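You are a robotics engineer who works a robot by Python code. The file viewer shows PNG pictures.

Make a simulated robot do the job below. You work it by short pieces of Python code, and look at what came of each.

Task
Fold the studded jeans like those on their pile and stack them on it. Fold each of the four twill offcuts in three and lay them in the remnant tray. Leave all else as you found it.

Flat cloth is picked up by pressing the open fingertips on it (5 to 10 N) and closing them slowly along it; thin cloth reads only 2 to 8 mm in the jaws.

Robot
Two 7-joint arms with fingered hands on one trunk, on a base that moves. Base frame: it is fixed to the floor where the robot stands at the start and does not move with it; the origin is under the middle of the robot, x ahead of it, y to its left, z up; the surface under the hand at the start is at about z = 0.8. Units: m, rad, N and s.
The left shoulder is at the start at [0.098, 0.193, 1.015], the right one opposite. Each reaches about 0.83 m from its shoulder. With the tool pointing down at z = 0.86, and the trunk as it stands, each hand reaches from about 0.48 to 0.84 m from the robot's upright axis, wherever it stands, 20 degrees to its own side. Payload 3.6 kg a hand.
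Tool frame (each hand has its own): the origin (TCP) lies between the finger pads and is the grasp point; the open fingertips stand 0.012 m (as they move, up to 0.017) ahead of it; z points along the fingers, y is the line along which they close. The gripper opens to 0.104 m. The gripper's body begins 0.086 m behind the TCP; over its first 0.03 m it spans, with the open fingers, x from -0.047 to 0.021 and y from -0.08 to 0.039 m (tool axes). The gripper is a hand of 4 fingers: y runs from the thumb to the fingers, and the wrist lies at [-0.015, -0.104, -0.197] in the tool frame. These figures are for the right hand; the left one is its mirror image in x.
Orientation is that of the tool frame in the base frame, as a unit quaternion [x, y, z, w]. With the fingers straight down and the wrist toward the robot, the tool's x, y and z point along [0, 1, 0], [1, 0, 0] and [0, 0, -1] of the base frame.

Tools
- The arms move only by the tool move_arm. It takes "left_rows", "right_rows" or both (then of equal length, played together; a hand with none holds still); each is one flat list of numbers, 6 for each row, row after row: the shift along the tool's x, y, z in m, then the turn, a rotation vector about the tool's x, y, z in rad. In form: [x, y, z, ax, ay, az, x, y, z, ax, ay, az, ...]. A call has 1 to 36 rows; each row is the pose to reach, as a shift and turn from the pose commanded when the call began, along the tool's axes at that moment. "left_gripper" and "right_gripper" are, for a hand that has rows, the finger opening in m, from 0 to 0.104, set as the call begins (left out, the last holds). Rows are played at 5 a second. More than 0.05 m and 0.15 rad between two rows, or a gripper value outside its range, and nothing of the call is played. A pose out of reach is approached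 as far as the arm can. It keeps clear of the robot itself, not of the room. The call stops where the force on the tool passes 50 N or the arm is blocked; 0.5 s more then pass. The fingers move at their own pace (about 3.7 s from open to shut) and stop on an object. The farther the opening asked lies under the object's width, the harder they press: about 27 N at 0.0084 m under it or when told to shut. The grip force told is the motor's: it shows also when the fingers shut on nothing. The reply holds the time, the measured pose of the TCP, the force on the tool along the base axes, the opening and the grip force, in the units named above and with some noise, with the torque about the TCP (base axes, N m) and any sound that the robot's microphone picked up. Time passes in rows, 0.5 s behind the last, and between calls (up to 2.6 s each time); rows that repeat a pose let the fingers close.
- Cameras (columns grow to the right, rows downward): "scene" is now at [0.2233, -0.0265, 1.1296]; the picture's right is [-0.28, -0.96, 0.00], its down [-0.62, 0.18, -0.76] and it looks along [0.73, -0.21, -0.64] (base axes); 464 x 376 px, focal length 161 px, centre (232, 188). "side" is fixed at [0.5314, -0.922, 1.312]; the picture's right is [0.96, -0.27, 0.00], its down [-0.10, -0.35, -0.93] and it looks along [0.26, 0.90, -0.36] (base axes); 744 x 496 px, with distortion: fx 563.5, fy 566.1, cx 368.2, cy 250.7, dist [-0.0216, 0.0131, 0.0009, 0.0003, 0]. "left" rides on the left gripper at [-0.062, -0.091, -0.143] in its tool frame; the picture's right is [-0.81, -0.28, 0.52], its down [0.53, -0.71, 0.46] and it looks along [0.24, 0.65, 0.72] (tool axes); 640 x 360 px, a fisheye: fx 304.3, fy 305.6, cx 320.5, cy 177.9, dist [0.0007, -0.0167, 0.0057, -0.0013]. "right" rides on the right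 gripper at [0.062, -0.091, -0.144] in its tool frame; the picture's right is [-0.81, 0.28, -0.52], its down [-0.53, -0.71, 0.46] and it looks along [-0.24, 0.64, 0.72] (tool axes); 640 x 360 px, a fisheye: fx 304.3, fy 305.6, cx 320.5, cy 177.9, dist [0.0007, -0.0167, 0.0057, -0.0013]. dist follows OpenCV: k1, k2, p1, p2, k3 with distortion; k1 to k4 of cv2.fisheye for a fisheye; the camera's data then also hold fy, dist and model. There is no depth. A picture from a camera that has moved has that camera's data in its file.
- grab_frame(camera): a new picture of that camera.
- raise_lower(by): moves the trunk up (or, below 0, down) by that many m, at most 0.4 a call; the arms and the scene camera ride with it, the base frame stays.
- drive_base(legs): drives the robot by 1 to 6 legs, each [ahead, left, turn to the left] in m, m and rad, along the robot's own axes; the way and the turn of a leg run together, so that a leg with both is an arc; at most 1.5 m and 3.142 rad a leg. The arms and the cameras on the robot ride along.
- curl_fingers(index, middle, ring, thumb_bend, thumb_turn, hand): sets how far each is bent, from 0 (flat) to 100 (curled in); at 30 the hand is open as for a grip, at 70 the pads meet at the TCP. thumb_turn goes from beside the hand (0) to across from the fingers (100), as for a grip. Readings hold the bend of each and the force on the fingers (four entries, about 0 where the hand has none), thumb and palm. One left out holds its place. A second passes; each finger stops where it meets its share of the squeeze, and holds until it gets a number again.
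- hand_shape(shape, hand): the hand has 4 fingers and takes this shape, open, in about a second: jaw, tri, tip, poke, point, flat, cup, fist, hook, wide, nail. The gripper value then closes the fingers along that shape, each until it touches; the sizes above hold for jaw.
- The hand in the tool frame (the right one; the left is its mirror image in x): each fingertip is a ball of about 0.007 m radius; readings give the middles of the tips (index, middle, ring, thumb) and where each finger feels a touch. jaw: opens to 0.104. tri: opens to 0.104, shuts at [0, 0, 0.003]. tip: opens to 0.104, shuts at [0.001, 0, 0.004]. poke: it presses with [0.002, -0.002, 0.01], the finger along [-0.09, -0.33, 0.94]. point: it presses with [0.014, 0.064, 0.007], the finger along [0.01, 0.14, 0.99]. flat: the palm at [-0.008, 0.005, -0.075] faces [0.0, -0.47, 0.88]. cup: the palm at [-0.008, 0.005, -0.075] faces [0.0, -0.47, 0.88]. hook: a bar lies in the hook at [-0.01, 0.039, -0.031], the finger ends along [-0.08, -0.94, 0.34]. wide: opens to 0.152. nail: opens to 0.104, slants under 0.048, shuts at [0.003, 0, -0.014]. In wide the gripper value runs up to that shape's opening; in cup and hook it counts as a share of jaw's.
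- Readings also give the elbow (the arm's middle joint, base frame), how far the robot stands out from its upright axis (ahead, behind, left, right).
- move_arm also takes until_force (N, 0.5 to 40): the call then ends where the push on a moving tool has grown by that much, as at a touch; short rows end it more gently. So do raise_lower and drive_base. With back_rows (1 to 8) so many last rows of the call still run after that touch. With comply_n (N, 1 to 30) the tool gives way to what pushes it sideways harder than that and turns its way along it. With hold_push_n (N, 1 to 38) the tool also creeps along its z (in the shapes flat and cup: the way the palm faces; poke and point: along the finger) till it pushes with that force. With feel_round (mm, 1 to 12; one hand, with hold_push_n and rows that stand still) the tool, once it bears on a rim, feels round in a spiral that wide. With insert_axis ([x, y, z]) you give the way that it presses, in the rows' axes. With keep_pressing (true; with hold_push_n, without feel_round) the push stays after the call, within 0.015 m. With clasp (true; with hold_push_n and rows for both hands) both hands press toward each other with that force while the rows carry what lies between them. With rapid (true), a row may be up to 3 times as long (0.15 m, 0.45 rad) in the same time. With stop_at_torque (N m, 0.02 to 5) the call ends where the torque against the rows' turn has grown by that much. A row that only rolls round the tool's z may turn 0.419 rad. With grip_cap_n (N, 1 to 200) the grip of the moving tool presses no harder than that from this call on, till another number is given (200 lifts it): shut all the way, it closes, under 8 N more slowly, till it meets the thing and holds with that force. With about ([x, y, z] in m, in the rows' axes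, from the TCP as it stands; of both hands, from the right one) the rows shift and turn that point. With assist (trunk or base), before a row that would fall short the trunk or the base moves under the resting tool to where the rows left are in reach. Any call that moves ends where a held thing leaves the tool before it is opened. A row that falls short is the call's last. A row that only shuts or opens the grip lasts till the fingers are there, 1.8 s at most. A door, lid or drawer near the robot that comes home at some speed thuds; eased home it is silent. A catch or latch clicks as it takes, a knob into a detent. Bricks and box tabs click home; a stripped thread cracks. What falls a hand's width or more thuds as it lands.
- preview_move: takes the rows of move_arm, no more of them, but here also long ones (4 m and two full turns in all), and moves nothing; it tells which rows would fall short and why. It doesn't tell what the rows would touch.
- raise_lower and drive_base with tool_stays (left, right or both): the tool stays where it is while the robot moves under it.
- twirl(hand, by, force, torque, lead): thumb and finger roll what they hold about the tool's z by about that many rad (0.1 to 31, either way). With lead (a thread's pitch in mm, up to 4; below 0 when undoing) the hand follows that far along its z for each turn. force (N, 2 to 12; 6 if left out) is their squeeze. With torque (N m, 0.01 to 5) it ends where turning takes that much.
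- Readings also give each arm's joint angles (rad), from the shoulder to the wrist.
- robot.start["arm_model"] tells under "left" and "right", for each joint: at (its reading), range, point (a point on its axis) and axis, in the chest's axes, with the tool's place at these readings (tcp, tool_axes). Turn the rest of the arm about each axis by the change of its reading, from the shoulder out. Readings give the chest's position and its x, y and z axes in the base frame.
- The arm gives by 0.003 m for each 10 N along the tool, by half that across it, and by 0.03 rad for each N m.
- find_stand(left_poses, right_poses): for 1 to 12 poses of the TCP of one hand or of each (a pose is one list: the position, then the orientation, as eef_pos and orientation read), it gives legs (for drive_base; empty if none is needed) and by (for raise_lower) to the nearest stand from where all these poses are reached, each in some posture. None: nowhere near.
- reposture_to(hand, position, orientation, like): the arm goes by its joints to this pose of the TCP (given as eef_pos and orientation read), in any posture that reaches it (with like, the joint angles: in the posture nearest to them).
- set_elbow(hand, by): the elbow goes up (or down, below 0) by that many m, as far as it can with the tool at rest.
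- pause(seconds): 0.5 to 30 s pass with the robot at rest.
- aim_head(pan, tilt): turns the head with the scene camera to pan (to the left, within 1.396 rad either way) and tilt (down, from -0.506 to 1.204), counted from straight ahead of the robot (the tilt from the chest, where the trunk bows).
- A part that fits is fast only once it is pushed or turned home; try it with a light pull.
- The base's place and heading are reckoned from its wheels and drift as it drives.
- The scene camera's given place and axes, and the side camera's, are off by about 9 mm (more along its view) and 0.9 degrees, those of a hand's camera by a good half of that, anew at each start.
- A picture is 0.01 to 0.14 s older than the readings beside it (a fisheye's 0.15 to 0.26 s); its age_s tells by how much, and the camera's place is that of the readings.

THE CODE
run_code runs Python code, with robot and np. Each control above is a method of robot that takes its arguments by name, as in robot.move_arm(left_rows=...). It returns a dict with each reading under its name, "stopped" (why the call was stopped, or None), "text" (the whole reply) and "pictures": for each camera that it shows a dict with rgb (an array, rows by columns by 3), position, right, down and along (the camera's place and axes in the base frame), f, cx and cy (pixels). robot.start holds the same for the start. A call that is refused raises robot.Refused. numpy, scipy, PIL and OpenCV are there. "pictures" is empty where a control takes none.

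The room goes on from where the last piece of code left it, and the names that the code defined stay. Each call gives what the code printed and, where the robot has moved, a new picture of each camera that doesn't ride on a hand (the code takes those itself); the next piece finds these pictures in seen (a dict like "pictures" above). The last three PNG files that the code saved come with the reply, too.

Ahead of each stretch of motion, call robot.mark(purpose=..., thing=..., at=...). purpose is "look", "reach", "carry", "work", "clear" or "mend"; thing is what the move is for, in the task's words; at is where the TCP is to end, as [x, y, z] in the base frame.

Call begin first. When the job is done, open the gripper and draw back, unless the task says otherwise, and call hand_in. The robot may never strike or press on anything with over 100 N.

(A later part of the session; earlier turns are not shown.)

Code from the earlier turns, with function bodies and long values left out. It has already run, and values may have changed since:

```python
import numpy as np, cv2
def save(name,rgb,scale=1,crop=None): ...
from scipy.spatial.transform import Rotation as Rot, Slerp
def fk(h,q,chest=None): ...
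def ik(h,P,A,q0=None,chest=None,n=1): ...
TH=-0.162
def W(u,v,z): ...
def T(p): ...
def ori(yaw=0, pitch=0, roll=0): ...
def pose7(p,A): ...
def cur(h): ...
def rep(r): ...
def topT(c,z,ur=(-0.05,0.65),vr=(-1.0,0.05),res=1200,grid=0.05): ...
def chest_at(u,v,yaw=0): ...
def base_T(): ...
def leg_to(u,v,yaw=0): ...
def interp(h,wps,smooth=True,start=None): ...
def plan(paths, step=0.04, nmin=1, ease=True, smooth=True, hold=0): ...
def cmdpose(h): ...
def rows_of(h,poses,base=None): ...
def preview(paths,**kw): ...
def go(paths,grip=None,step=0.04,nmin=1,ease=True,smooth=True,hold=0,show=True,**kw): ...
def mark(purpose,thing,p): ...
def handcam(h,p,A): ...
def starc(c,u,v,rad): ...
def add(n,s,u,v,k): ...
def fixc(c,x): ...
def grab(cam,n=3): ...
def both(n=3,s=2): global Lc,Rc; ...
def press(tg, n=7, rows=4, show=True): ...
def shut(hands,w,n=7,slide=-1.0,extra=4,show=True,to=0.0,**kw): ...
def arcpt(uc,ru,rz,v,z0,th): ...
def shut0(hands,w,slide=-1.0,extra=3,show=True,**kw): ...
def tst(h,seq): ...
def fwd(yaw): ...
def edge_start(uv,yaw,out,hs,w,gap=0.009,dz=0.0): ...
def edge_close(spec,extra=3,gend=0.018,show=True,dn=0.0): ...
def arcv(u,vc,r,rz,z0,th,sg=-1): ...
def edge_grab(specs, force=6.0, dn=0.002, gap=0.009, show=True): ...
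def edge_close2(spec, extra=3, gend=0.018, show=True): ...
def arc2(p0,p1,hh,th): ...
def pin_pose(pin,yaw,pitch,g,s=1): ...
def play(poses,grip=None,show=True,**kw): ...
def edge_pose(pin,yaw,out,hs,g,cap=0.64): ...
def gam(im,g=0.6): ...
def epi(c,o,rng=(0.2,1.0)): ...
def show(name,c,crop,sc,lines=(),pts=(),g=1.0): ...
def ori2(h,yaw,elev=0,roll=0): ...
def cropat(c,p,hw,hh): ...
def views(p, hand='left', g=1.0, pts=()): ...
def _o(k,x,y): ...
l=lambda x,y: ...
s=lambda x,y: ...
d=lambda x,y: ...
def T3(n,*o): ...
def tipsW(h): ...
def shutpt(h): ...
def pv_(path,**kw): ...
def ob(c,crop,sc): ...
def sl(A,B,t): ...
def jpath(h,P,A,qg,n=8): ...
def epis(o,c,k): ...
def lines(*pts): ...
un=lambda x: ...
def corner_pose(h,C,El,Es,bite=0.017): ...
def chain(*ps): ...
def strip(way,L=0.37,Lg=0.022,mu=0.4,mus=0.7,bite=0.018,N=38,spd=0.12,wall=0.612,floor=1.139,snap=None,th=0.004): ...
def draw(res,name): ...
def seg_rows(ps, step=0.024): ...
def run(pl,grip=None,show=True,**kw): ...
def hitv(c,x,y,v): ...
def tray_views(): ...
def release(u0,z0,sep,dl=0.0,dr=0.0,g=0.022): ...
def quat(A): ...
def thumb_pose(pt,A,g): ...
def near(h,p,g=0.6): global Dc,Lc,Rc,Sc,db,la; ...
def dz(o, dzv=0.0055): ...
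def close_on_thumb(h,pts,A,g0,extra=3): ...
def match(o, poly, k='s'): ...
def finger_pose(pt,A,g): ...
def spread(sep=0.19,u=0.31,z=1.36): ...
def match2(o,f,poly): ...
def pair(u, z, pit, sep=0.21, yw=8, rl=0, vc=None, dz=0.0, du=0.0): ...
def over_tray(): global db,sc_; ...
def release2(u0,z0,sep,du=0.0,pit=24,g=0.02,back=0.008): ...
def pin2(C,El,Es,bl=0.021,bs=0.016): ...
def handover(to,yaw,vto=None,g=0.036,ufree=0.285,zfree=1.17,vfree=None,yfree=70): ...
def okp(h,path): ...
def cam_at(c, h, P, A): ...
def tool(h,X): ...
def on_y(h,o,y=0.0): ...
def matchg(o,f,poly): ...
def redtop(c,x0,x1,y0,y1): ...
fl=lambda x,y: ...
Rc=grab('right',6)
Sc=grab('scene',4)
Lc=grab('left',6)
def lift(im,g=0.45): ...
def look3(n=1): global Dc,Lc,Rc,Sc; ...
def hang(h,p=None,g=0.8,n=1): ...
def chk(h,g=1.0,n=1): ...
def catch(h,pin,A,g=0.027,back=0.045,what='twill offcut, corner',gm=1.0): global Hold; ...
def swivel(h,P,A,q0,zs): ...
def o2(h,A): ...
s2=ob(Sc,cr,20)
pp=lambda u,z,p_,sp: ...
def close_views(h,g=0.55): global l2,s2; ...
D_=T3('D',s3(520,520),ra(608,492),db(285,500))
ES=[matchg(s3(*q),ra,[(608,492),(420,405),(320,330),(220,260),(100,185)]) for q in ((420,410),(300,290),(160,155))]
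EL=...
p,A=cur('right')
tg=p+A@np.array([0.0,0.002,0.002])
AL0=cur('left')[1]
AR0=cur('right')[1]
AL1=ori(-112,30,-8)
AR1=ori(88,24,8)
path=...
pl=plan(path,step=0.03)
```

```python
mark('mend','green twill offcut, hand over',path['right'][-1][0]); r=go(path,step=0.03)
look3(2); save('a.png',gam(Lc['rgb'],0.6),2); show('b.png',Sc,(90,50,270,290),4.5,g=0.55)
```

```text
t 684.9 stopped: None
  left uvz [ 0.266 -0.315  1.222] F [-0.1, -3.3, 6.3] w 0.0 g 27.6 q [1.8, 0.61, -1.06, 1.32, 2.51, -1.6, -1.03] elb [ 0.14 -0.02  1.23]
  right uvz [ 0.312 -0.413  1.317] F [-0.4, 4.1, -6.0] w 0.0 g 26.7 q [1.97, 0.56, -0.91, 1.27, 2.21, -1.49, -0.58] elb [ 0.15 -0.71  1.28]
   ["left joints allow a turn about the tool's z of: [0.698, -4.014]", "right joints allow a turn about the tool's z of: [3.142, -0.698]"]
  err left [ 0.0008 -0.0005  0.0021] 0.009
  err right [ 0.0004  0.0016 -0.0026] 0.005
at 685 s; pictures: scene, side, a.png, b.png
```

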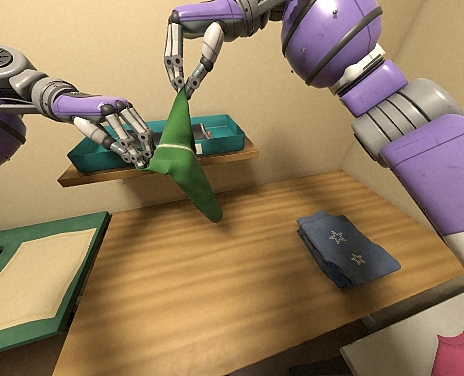

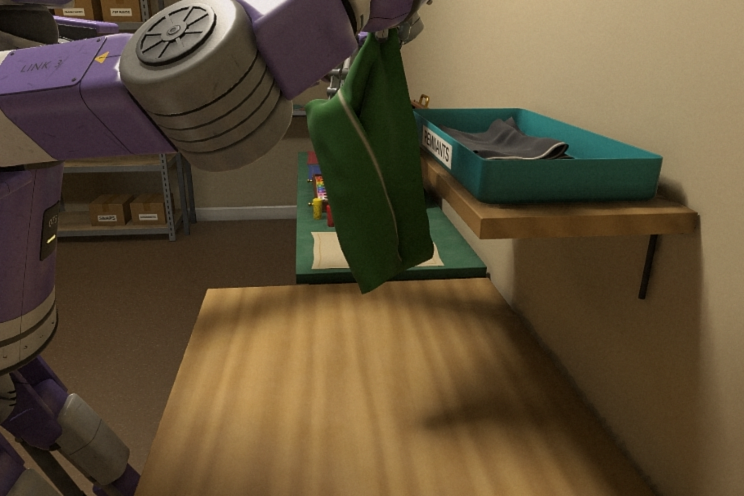

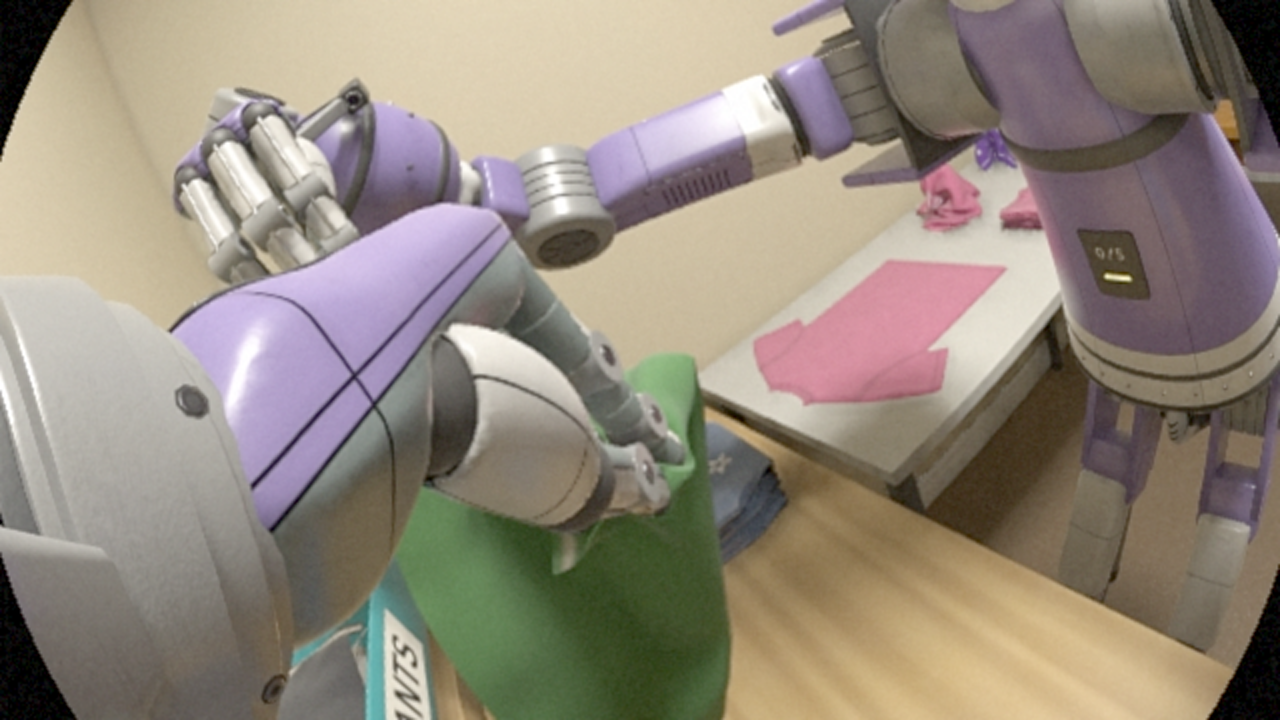

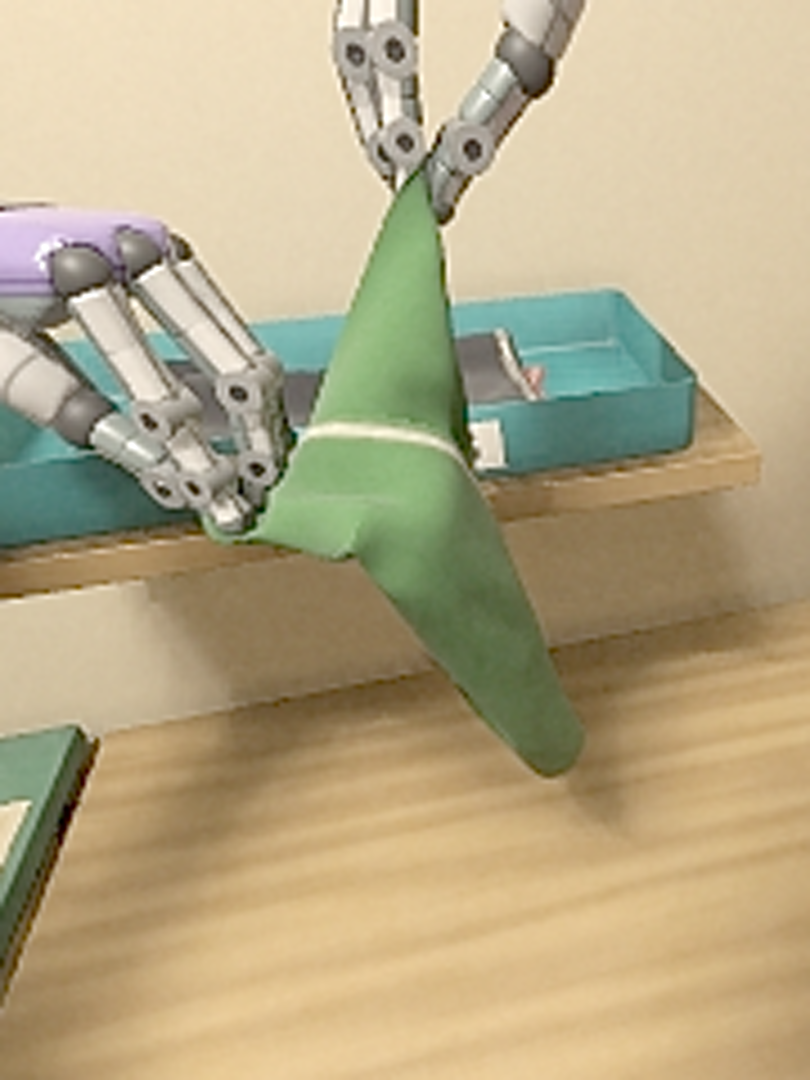

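```python
p,A=cur('left'); AL2=ori2('left',-86,-18,5)
pth={'left':[(p-A[:,2]*0.02+W(0,0.01,0)-W(0,0,0),A),(W(0.268,-0.255,1.225),sl(A,AL2,0.35)),(W(0.272,-0.23,1.15),AL2)]}
pl=plan(pth,step=0.025)['left']
q=None
for P_,A_ in pl[::3]+[pl[-1]]:
    q,e=ik('left',P_,A_,q); pts=fk('left',q)[2]; print(T(P_).round(3),'elb',T(pts[3]).round(2),'wr',T(pts[5]).round(2),q.round(2))
mark('clear','green twill offcut',pth['left'][-1][0])
run({'left':[(p,A)]*4+pl},grip={'left':0.032})
```

```text
[ 0.269 -0.306  1.232] elb [ 0.14 -0.02  1.24] wr [ 0.38 -0.15  1.35] [ 1.82  0.61 -1.05  1.28  2.52 -1.64 -1.02]
[ 0.27  -0.279  1.238] elb [0.12 0.01 1.23] wr [ 0.37 -0.1   1.33] [ 1.78  0.71 -1.03  1.33  2.58 -1.57 -0.93]
[ 0.269 -0.265  1.233] elb [0.1  0.04 1.21] wr [ 0.35 -0.07  1.31] [ 1.71  0.84 -1.03  1.43  2.64 -1.42 -0.81]
[ 0.268 -0.256  1.226] elb [0.07 0.06 1.21] wr [ 0.32 -0.05  1.28] [ 1.63  0.96 -1.03  1.55  2.68 -1.25 -0.7 ]
[ 0.268 -0.249  1.218] elb [0.04 0.09 1.2 ] wr [ 0.29 -0.03  1.26] [ 1.56  1.08 -1.04  1.67  2.73 -1.06 -0.6 ]
[ 0.268 -0.242  1.207] elb [0.  0.1 1.2] wr [ 0.26 -0.02  1.24] [ 1.5   1.2  -1.07  1.8   2.77 -0.86 -0.51]
[ 0.269 -0.237  1.193] elb [-0.03  0.12  1.21] wr [ 0.23 -0.02  1.22] [ 1.45  1.31 -1.1   1.93  2.81 -0.65 -0.41]
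[ 0.27  -0.233  1.177] elb [-0.05  0.12  1.22] wr [ 0.2  -0.02  1.21] [ 1.42  1.4  -1.16  2.05  2.82 -0.43 -0.29]
[ 0.271 -0.23   1.159] elb [-0.07  0.13  1.23] wr [ 0.17 -0.03  1.19] [ 1.47  1.46 -1.28  2.17  2.7  -0.21 -0.05]
[ 0.272 -0.23   1.15 ] elb [-0.07  0.13  1.23] wr [ 0.16 -0.04  1.19] [ 1.64  1.48 -1.49  2.22  2.47 -0.11  0.25]
t 692.9 stopped: None
  left uvz [ 0.271 -0.229  1.149] F [-3.0, 3.6, 2.8] w 0.0342 g 0.1 q [1.18, 1.47, -1.01, 2.22, 2.16, -0.14, 0.53] elb [-0.08  0.13  1.22]
  right uvz [ 0.312 -0.415  1.32 ] F [-0.2, -0.3, -0.6] w 0.0 g 27.0 q [1.97, 0.56, -0.91, 1.27, 2.21, -1.5, -0.57] elb [ 0.15 -0.71  1.28]
   ["left joints allow a turn about the tool's z of: [0.0, 0.0]"]
at 693 s; pictures: scene, side
```

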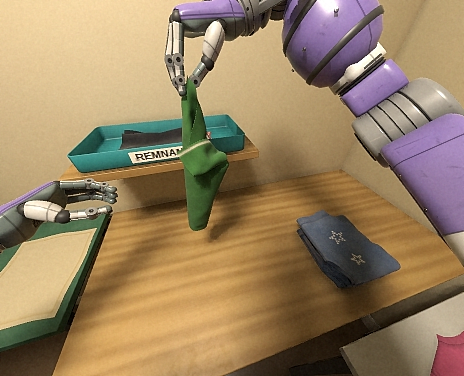

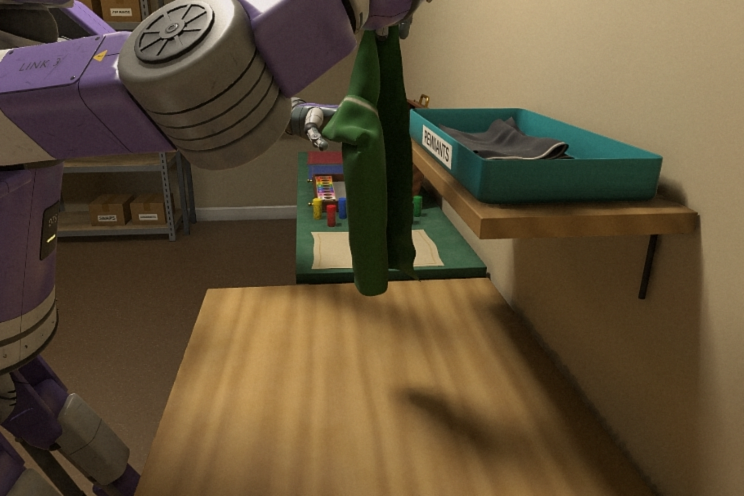

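```python
hang('right',p=cur('right')[0]-[0,0,0.19],g=0.55,n=3)
```

```text
at 693 s; pictures: a.png, b.png, c.png
```

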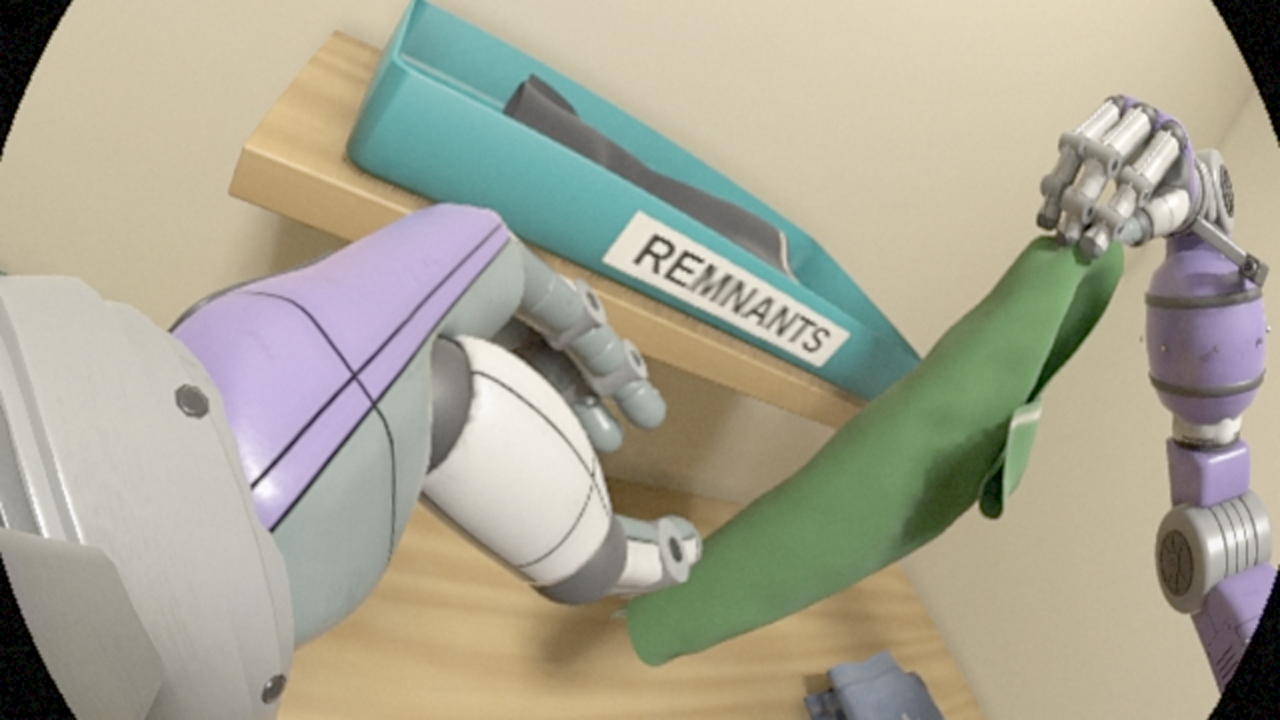

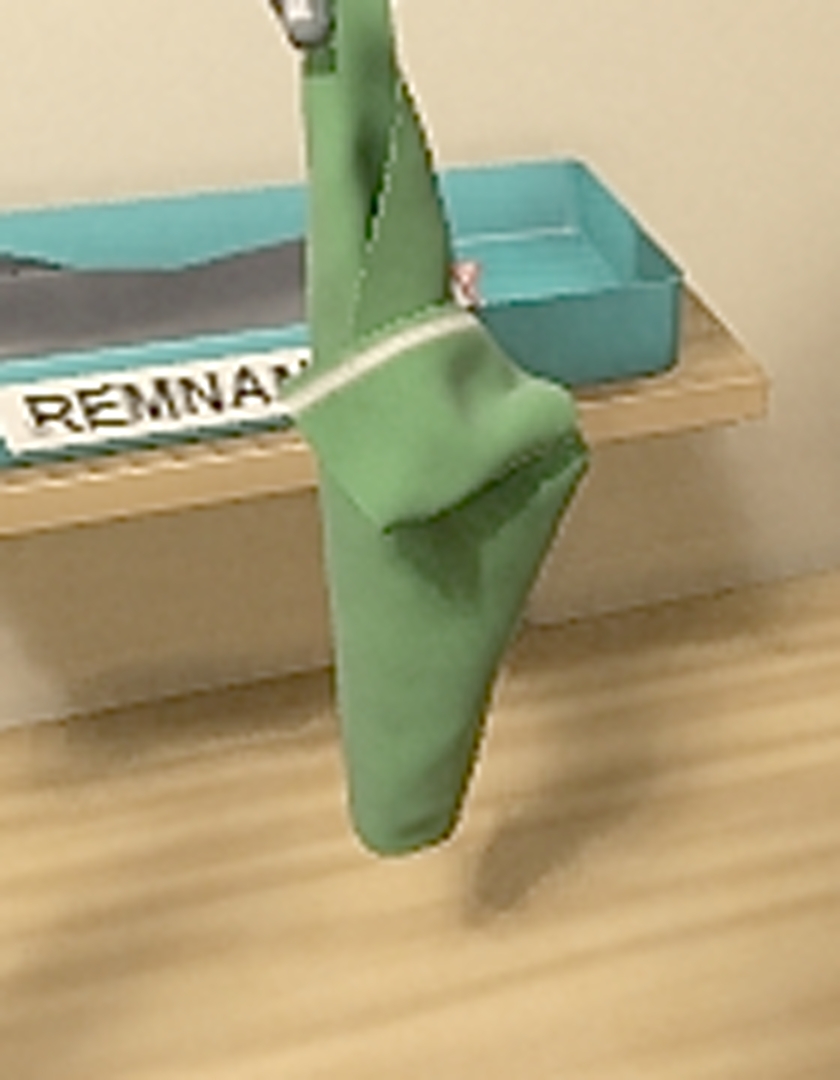

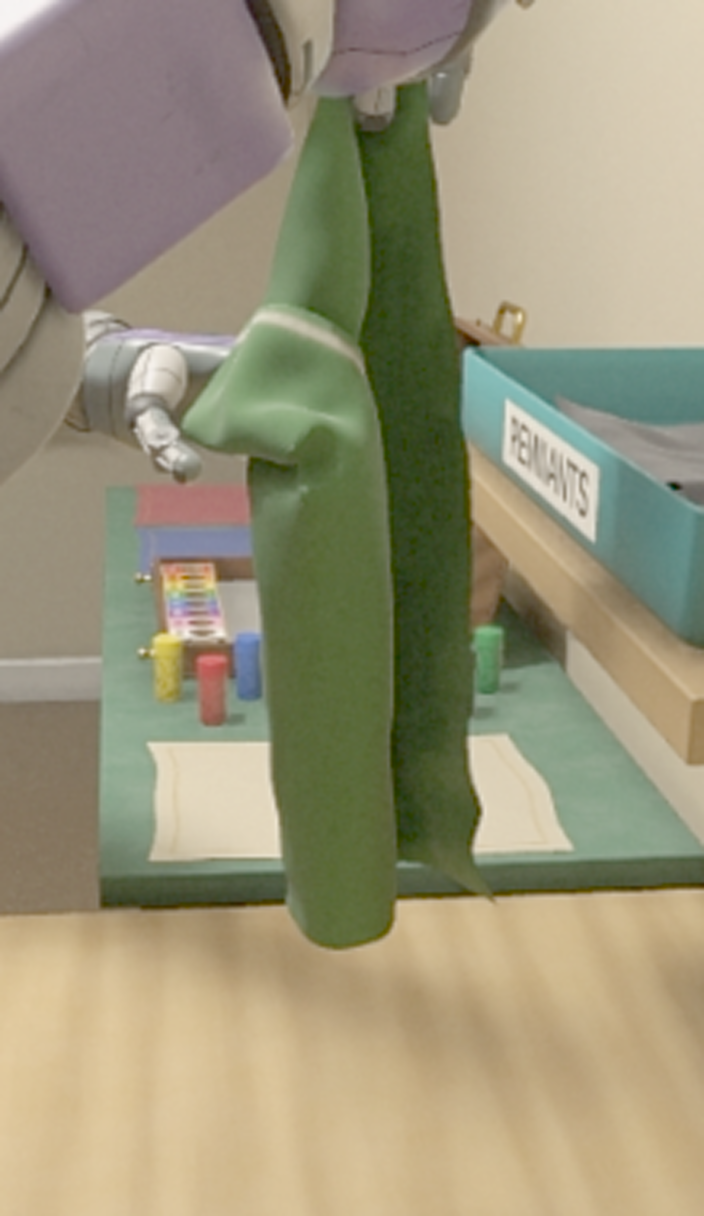

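```python
save('a.png',gam(Rc['rgb'],0.55),2)
cr=cropat(Sc,W(0.28,-0.42,1.22),40,50); show('b.png',Sc,cr,11,g=0.6); s3=ob(Sc,cr,11)
cr=(450,100,590,280); show('c.png',Lc,cr,6,g=0.55); la=ob(Lc,cr,6)
```

```text
at 693 s; pictures: a.png, b.png, c.png
```

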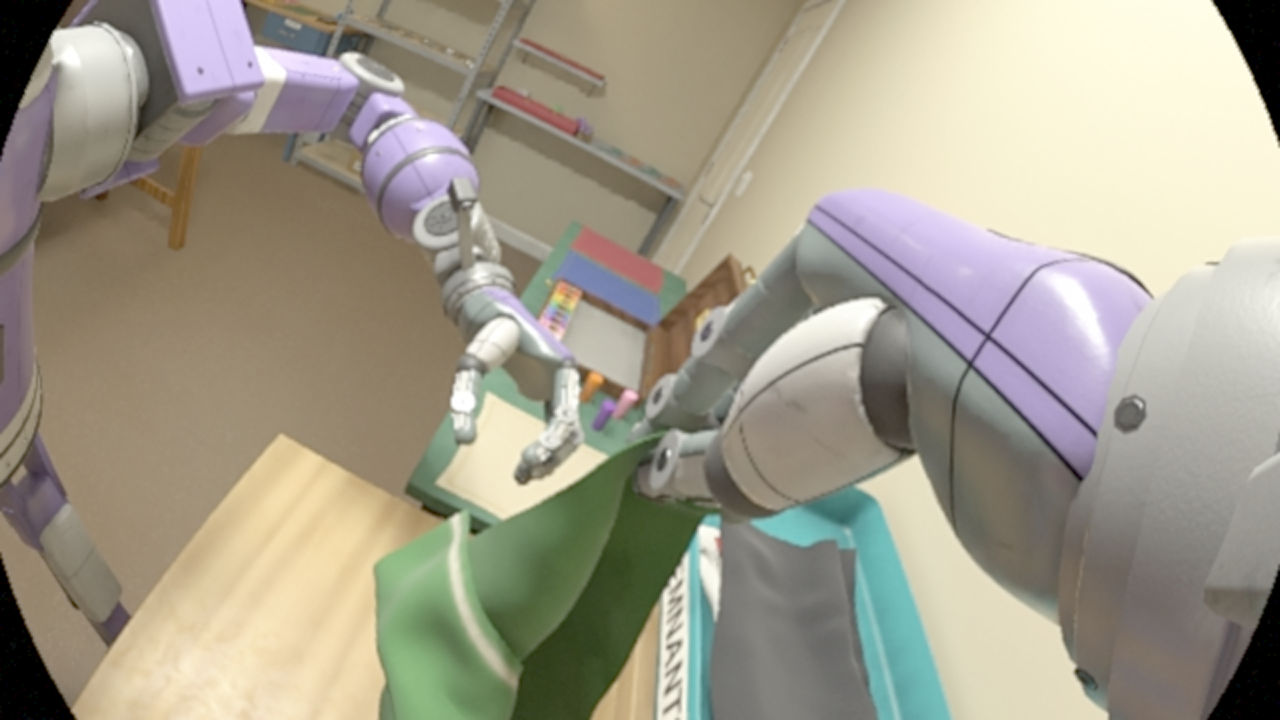

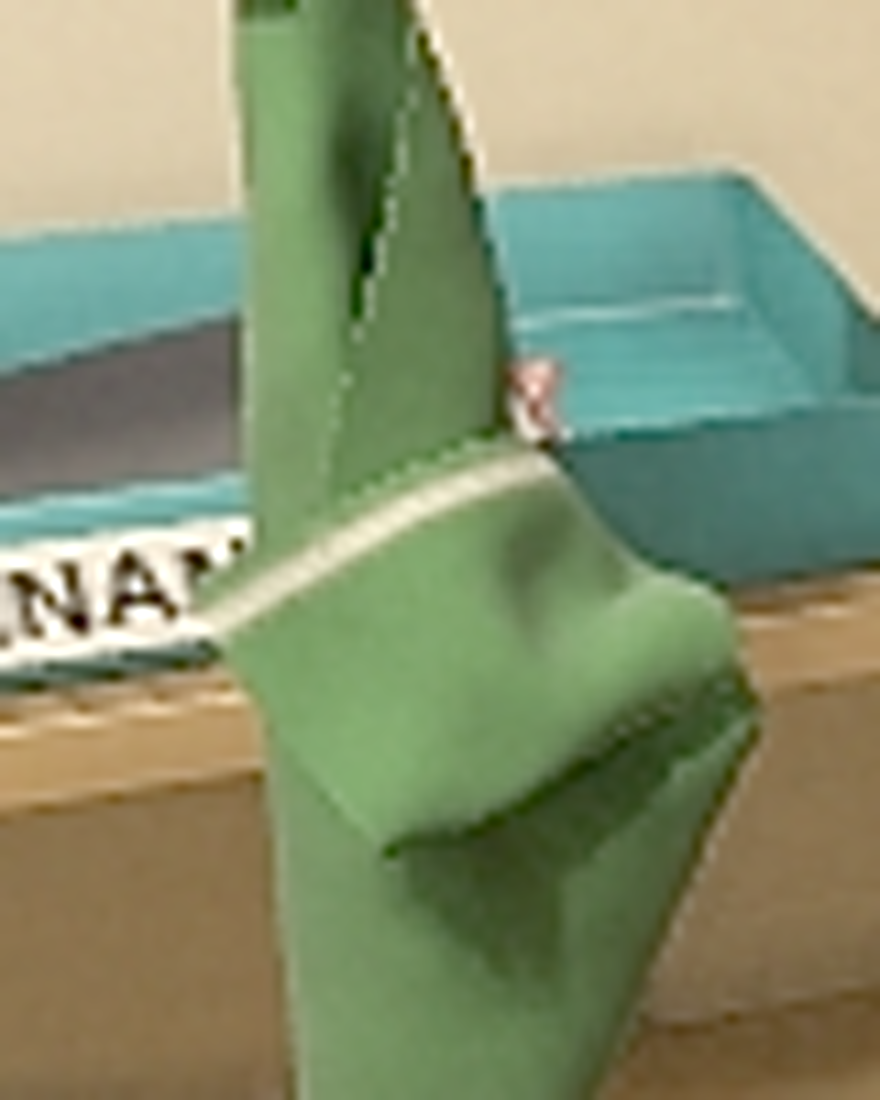

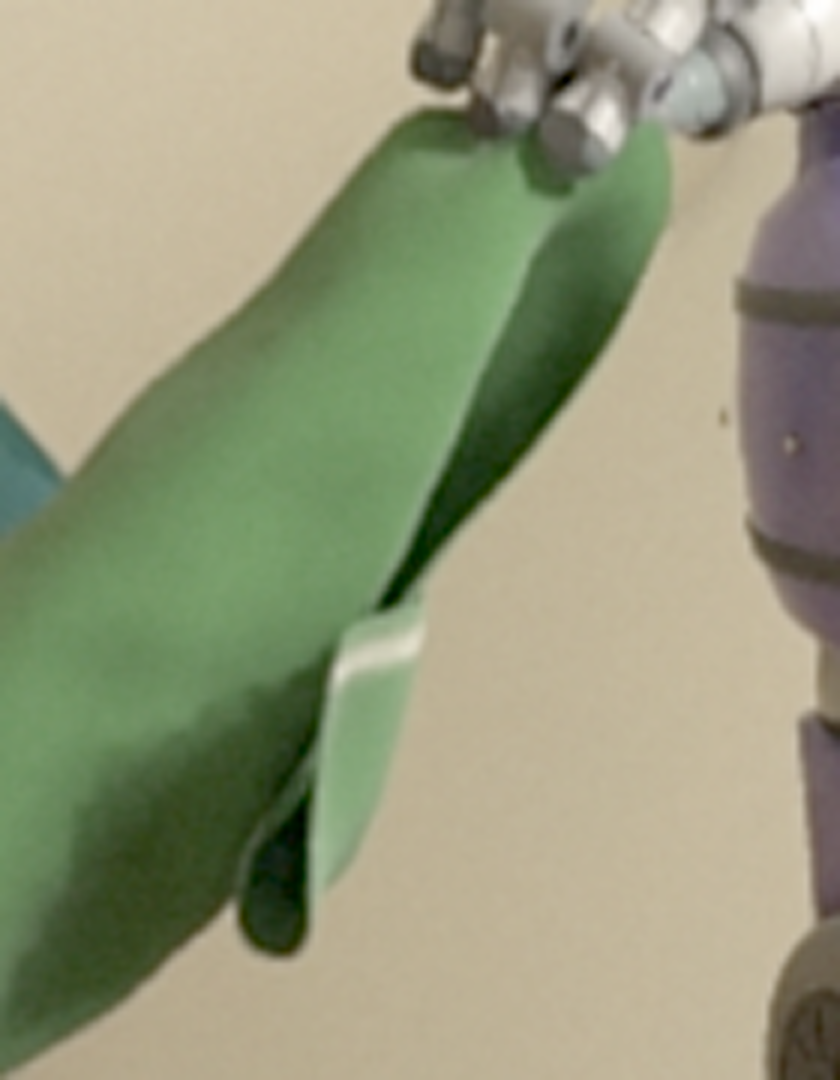

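```python
ra=ob(Rc,(0,0),2)
C_=T3('C',s3(195,612),la(345,630),ra(465,512))
T3('U',s3(385,855),la(300,950),ra(376,570)); T3('U side',s3(385,855),d(185,430))
print('stripe edge')
for q in ((330,520),(480,440)): matchg(s3(*q),ra,[(468,512),(470,560),(480,600),(500,635),(522,662)])
print('neck edge')
for q in ((365,280),(330,470)): matchg(s3(*q),la,[(660,230),(600,350),(500,470),(420,570),(380,605),(300,770)])
print('neck front'); print([T(hitv(*la(*q),-0.40)).round(3) for q in ((530,260),(440,490),(380,605),(320,720),(230,905),(120,1005))])
```

```text
C [ 0.265 -0.377  1.227] [0.0028, 0.0021, 0.001]
U [ 0.24  -0.4    1.191] [0.0019, 0.0011, 0.0013]
U side [ 0.245 -0.4    1.187] [0.0017, 0.0017]
stripe edge
[ 0.274 -0.402  1.233] 0.0 [470. 554.]
[ 0.289 -0.429  1.237] 0.0 [490. 618.]
neck edge
[ 0.28  -0.414  1.269] 0.0001 [519. 448.]
[ 0.274 -0.403  1.242] 0.0 [413. 577.]
neck front
[array([ 0.295, -0.4  ,  1.292]), array([ 0.279, -0.4  ,  1.254]), array([ 0.273, -0.4  ,  1.235]), array([ 0.266, -0.4  ,  1.216]), array([ 0.253, -0.4  ,  1.187]), array([ 0.253, -0.4  ,  1.162])]
at 693 s; pictures: none, as the robot has not moved
```

```python
An=ori2('left',-92,-28,-22); pinN=W(0.2625,-0.3885,1.219)
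print((Rot.from_euler('z',-TH).as_matrix()@An).round(2))
pull=[(W(0.235,-0.385,1.222),ori2('left',-92,-26,0)),(W(0.212,-0.385,1.197),ori2('left',-92,-22,25)),(W(0.215,-0.385,1.165),ori2('left',-92,-18,45))]
tg=pinN-An[:,2]*0.0035
print(okp('left',[(tg-An[:,2]*0.05,An),(tg,An)]+pull))
q=None
for P_,A_ in plan({'left':[(tg-An[:,2]*0.05,An),(tg,An)]+pull},step=0.03)['left'][::2]:
    q,e=ik('left',P_,A_,q); pts=fk('left',q)[2]; print(T(P_).round(3),'elb',T(pts[3]).round(2),'wr',T(pts[5]).round(2),q.round(2))
```

```text
[[-0.36  0.93 -0.03]
 [ 0.45  0.14 -0.88]
 [-0.82 -0.33 -0.47]]
ok
[ 0.271 -0.237  1.167] elb [-0.07  0.13  1.22] wr [ 0.15 -0.05  1.21] [ 1.28  1.46 -1.03  2.25  1.76 -0.21  1.02]
[ 0.268 -0.274  1.219] elb [-0.03  0.12  1.22] wr [ 0.16 -0.1   1.29] [ 1.52  1.31 -0.95  2.3   1.44 -0.63  1.62]
[ 0.265 -0.318  1.242] elb [0.04 0.09 1.23] wr [ 0.16 -0.15  1.34] [ 1.72  1.1  -0.98  2.27  1.42 -0.97  1.89]
[ 0.264 -0.371  1.231] elb [0.09 0.05 1.23] wr [ 0.17 -0.21  1.35] [ 1.79  0.89 -1.05  2.25  1.31 -1.1   2.09]
[ 0.255 -0.386  1.221] elb [0.09 0.05 1.22] wr [ 0.16 -0.21  1.32] [ 1.74  0.89 -1.07  2.31  1.18 -1.03  2.09]
[ 0.242 -0.385  1.222] elb [0.07 0.06 1.21] wr [ 0.14 -0.2   1.31] [ 1.67  0.95 -1.06  2.38  1.08 -0.9   2.01]
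[ 0.231 -0.385  1.221] elb [0.06 0.07 1.2 ] wr [ 0.13 -0.19  1.29] [ 1.6   1.   -1.06  2.43  0.96 -0.75  1.93]
[ 0.219 -0.385  1.212] elb [0.04 0.08 1.19] wr [ 0.13 -0.19  1.26] [ 1.48  1.05 -1.06  2.47  0.8  -0.58  1.86]
[ 0.212 -0.385  1.199] elb [0.02 0.09 1.17] wr [ 0.13 -0.18  1.22] [ 1.35  1.08 -1.05  2.45  0.64 -0.39  1.78]
[ 0.212 -0.385  1.185] elb [0.01 0.08 1.15] wr [ 0.14 -0.17  1.19] [ 1.22  1.07 -1.03  2.4   0.49 -0.19  1.68]
[ 0.214 -0.385  1.169] elb [0.01 0.08 1.13] wr [ 0.15 -0.17  1.15] [ 1.12  1.04 -1.02  2.3   0.39  0.02  1.57]
at 693 s; pictures: scene, side
```

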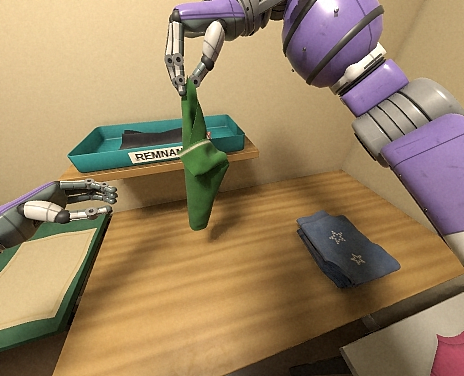

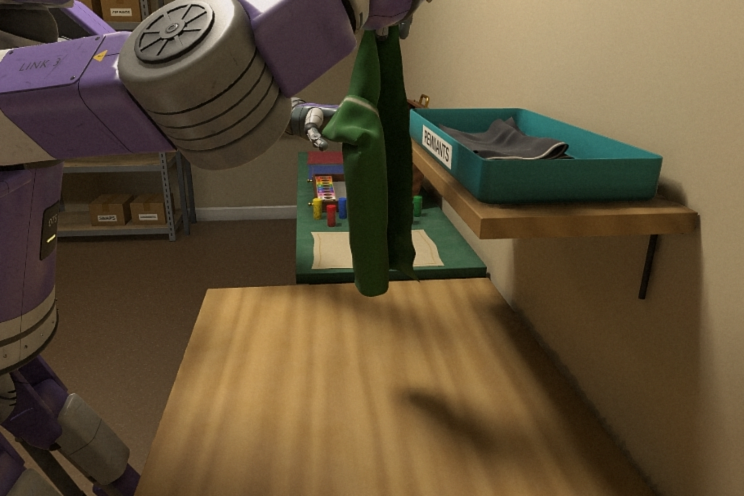

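```python
mark('mend','green twill offcut, turned-up corner',tg)
go({'left':[(tg-An[:,2]*0.05,An),(tg,An)]},grip={'left':0.024},step=0.022,hold=1)
close_views('left')
```

```text
t 695.8 stopped: None
  left uvz [ 0.262 -0.386  1.22 ] F [-2.3, 3.1, 2.3] w 0.0218 g 0.1 q [1.83, 0.87, -1.14, 2.26, 1.26, -1.07, 2.15] elb [0.09 0.04 1.24]
  right uvz [ 0.312 -0.415  1.32 ] F [-0.2, -0.4, -0.9] w 0.0 g 27.4 q [1.97, 0.56, -0.91, 1.27, 2.21, -1.5, -0.57] elb [ 0.15 -0.71  1.28]
   ["left joints allow a turn about the tool's z of: [1.047, -2.094]"]
  err left [-0.0002 -0.0003 -0.0008] 0.006
at 696 s; pictures: scene, side, a.png, c.png, b.png
```

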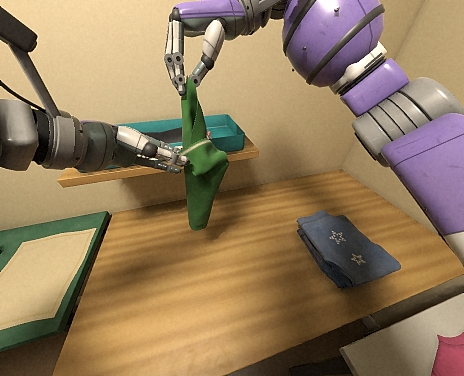

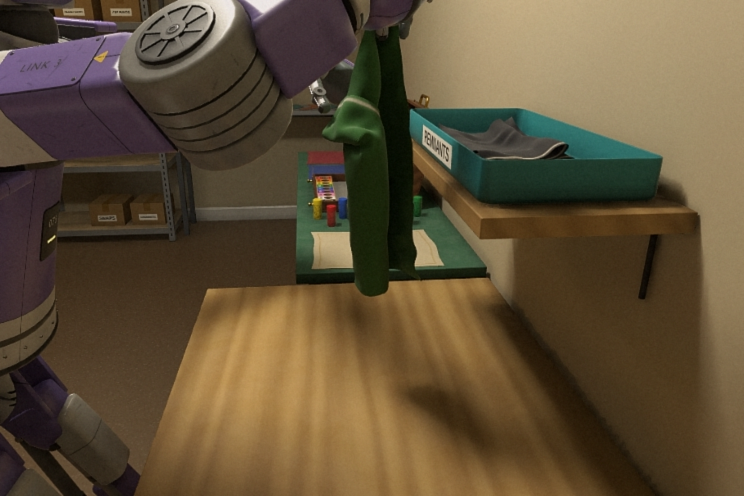

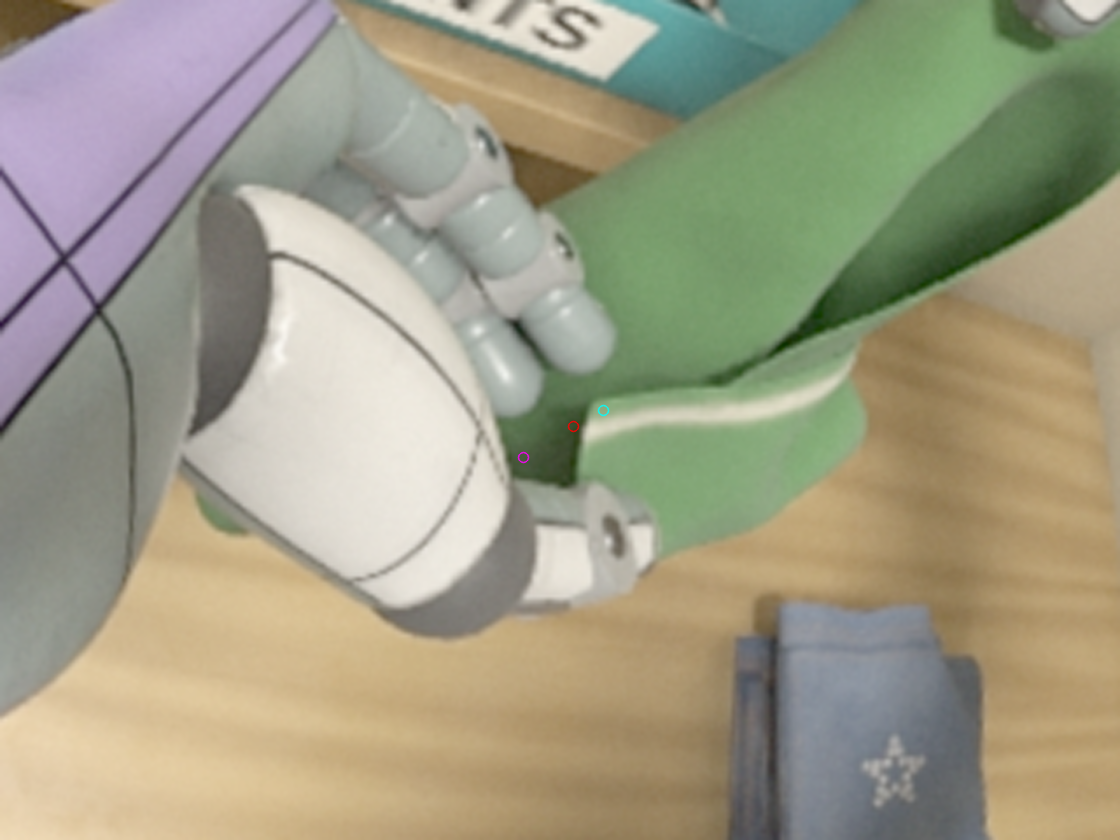

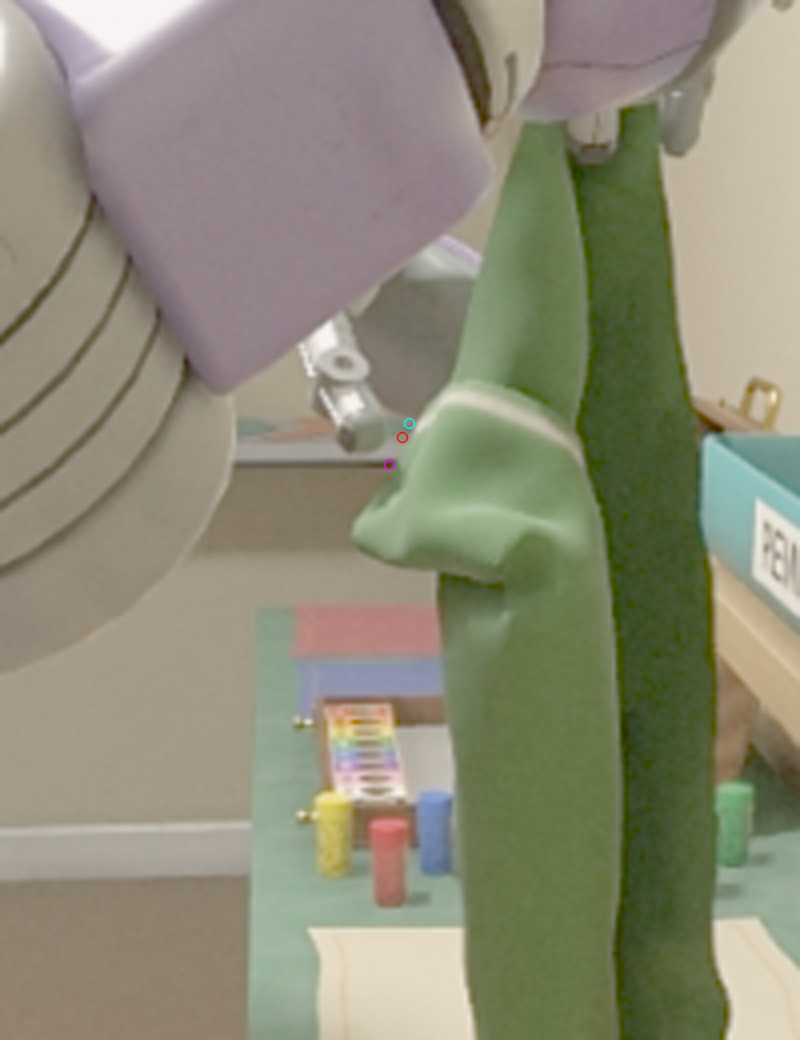

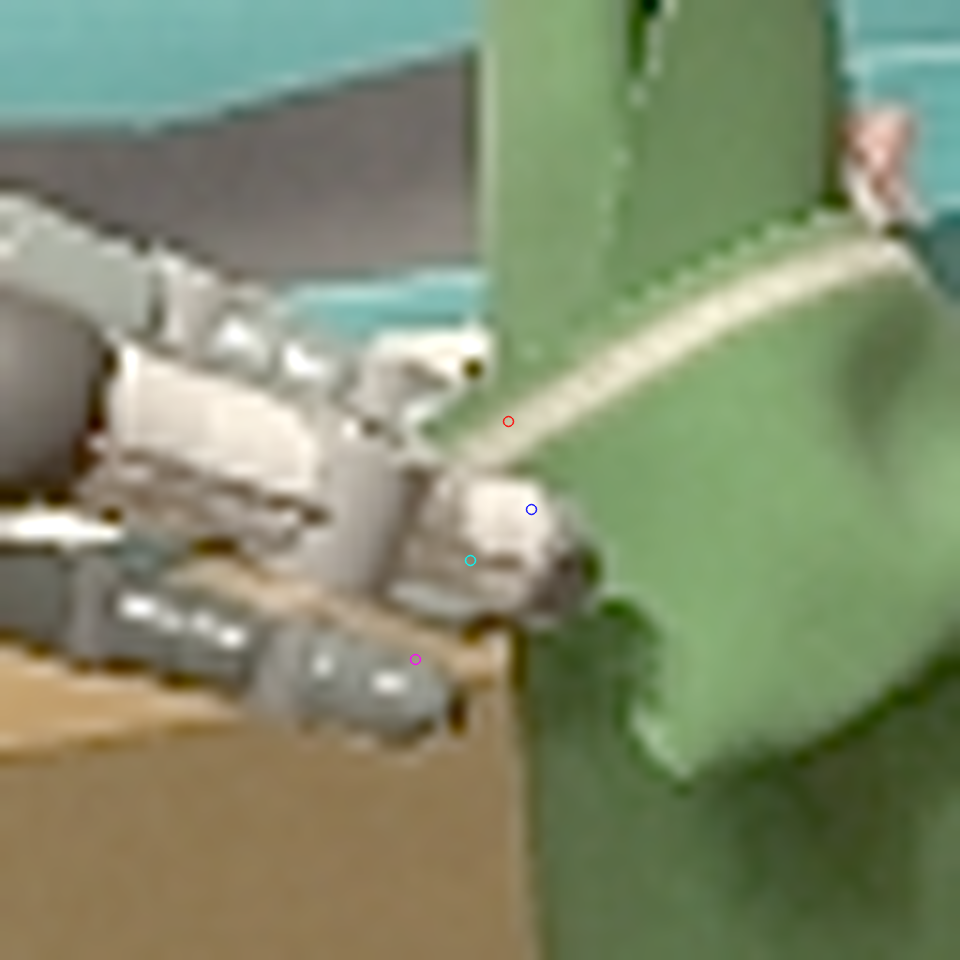

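```python
X=T3('C',l(588,402),s2(418,440)); print(tool('left',X).round(4))
X=matchg(l(578,475),s2,[(418,440),(500,520),(600,620),(680,780)]); print(tool('left',X).round(4))
for q in ((660,390),(730,382)):
    X=matchg(l(*q),s2,[(418,440),(540,360),(680,280),(830,210)]); print(tool('left',X).round(4))
```

```text
C [ 0.261 -0.381  1.23 ] [0.0026, 0.0026]
[-0.0059 -0.004  -0.0087]
[ 0.25  -0.381  1.233] 0.0 [426. 448.]
[-0.0037 -0.0157 -0.0099]
[ 0.266 -0.395  1.234] 0.0 [545. 357.]
[-0.0172 -0.0032  0.0015]
[ 0.268 -0.407  1.238] 0.0 [637. 304.]
[-0.0265 -0.0038  0.0098]
at 696 s; pictures: none, as the robot has not moved
```

```python
p,A=cur('left'); tg=p+A@np.array([-0.003,-0.001,0.003])
mark('mend','green twill offcut, turned-up corner',tg)
run({'left':[(tg,A)]*7},grip={'left':0.0},show=False)
pull=[(W(0.238,-0.386,1.223),ori2('left',-94,-26,0)),(W(0.215,-0.386,1.198),ori2('left',-100,-24,22)),(W(0.217,-0.386,1.168),ori2('left',-106,-22,40))]
mark('mend','green twill offcut, turned-up corner',pull[-1][0]); go({'left':pull},step=0.016)
close_views('left'); show('b.png',Sc,(130,70,260,250),6,g=0.55)
```

```text
t 703.1 stopped: None
  left uvz [ 0.217 -0.386  1.168] F [-2.1, 3.1, 3.6] w 0.0 g 27.4 q [2.13, 0.98, -2.1, 2.12, 0.94, 0.49, 1.3] elb [0.07 0.07 1.27]
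  right uvz [ 0.312 -0.415  1.32 ] F [0.3, -0.2, -1.0] w 0.0 g 27.1 q [1.97, 0.56, -0.91, 1.27, 2.21, -1.5, -0.57] elb [ 0.15 -0.71  1.28]
   ["left joints allow a turn about the tool's z of: [5.76, -3.491]"]
  err left [-0.0003  0.0004  0.0002] 0.003
at 704 s; pictures: scene, side, a.png, c.png, b.png
```

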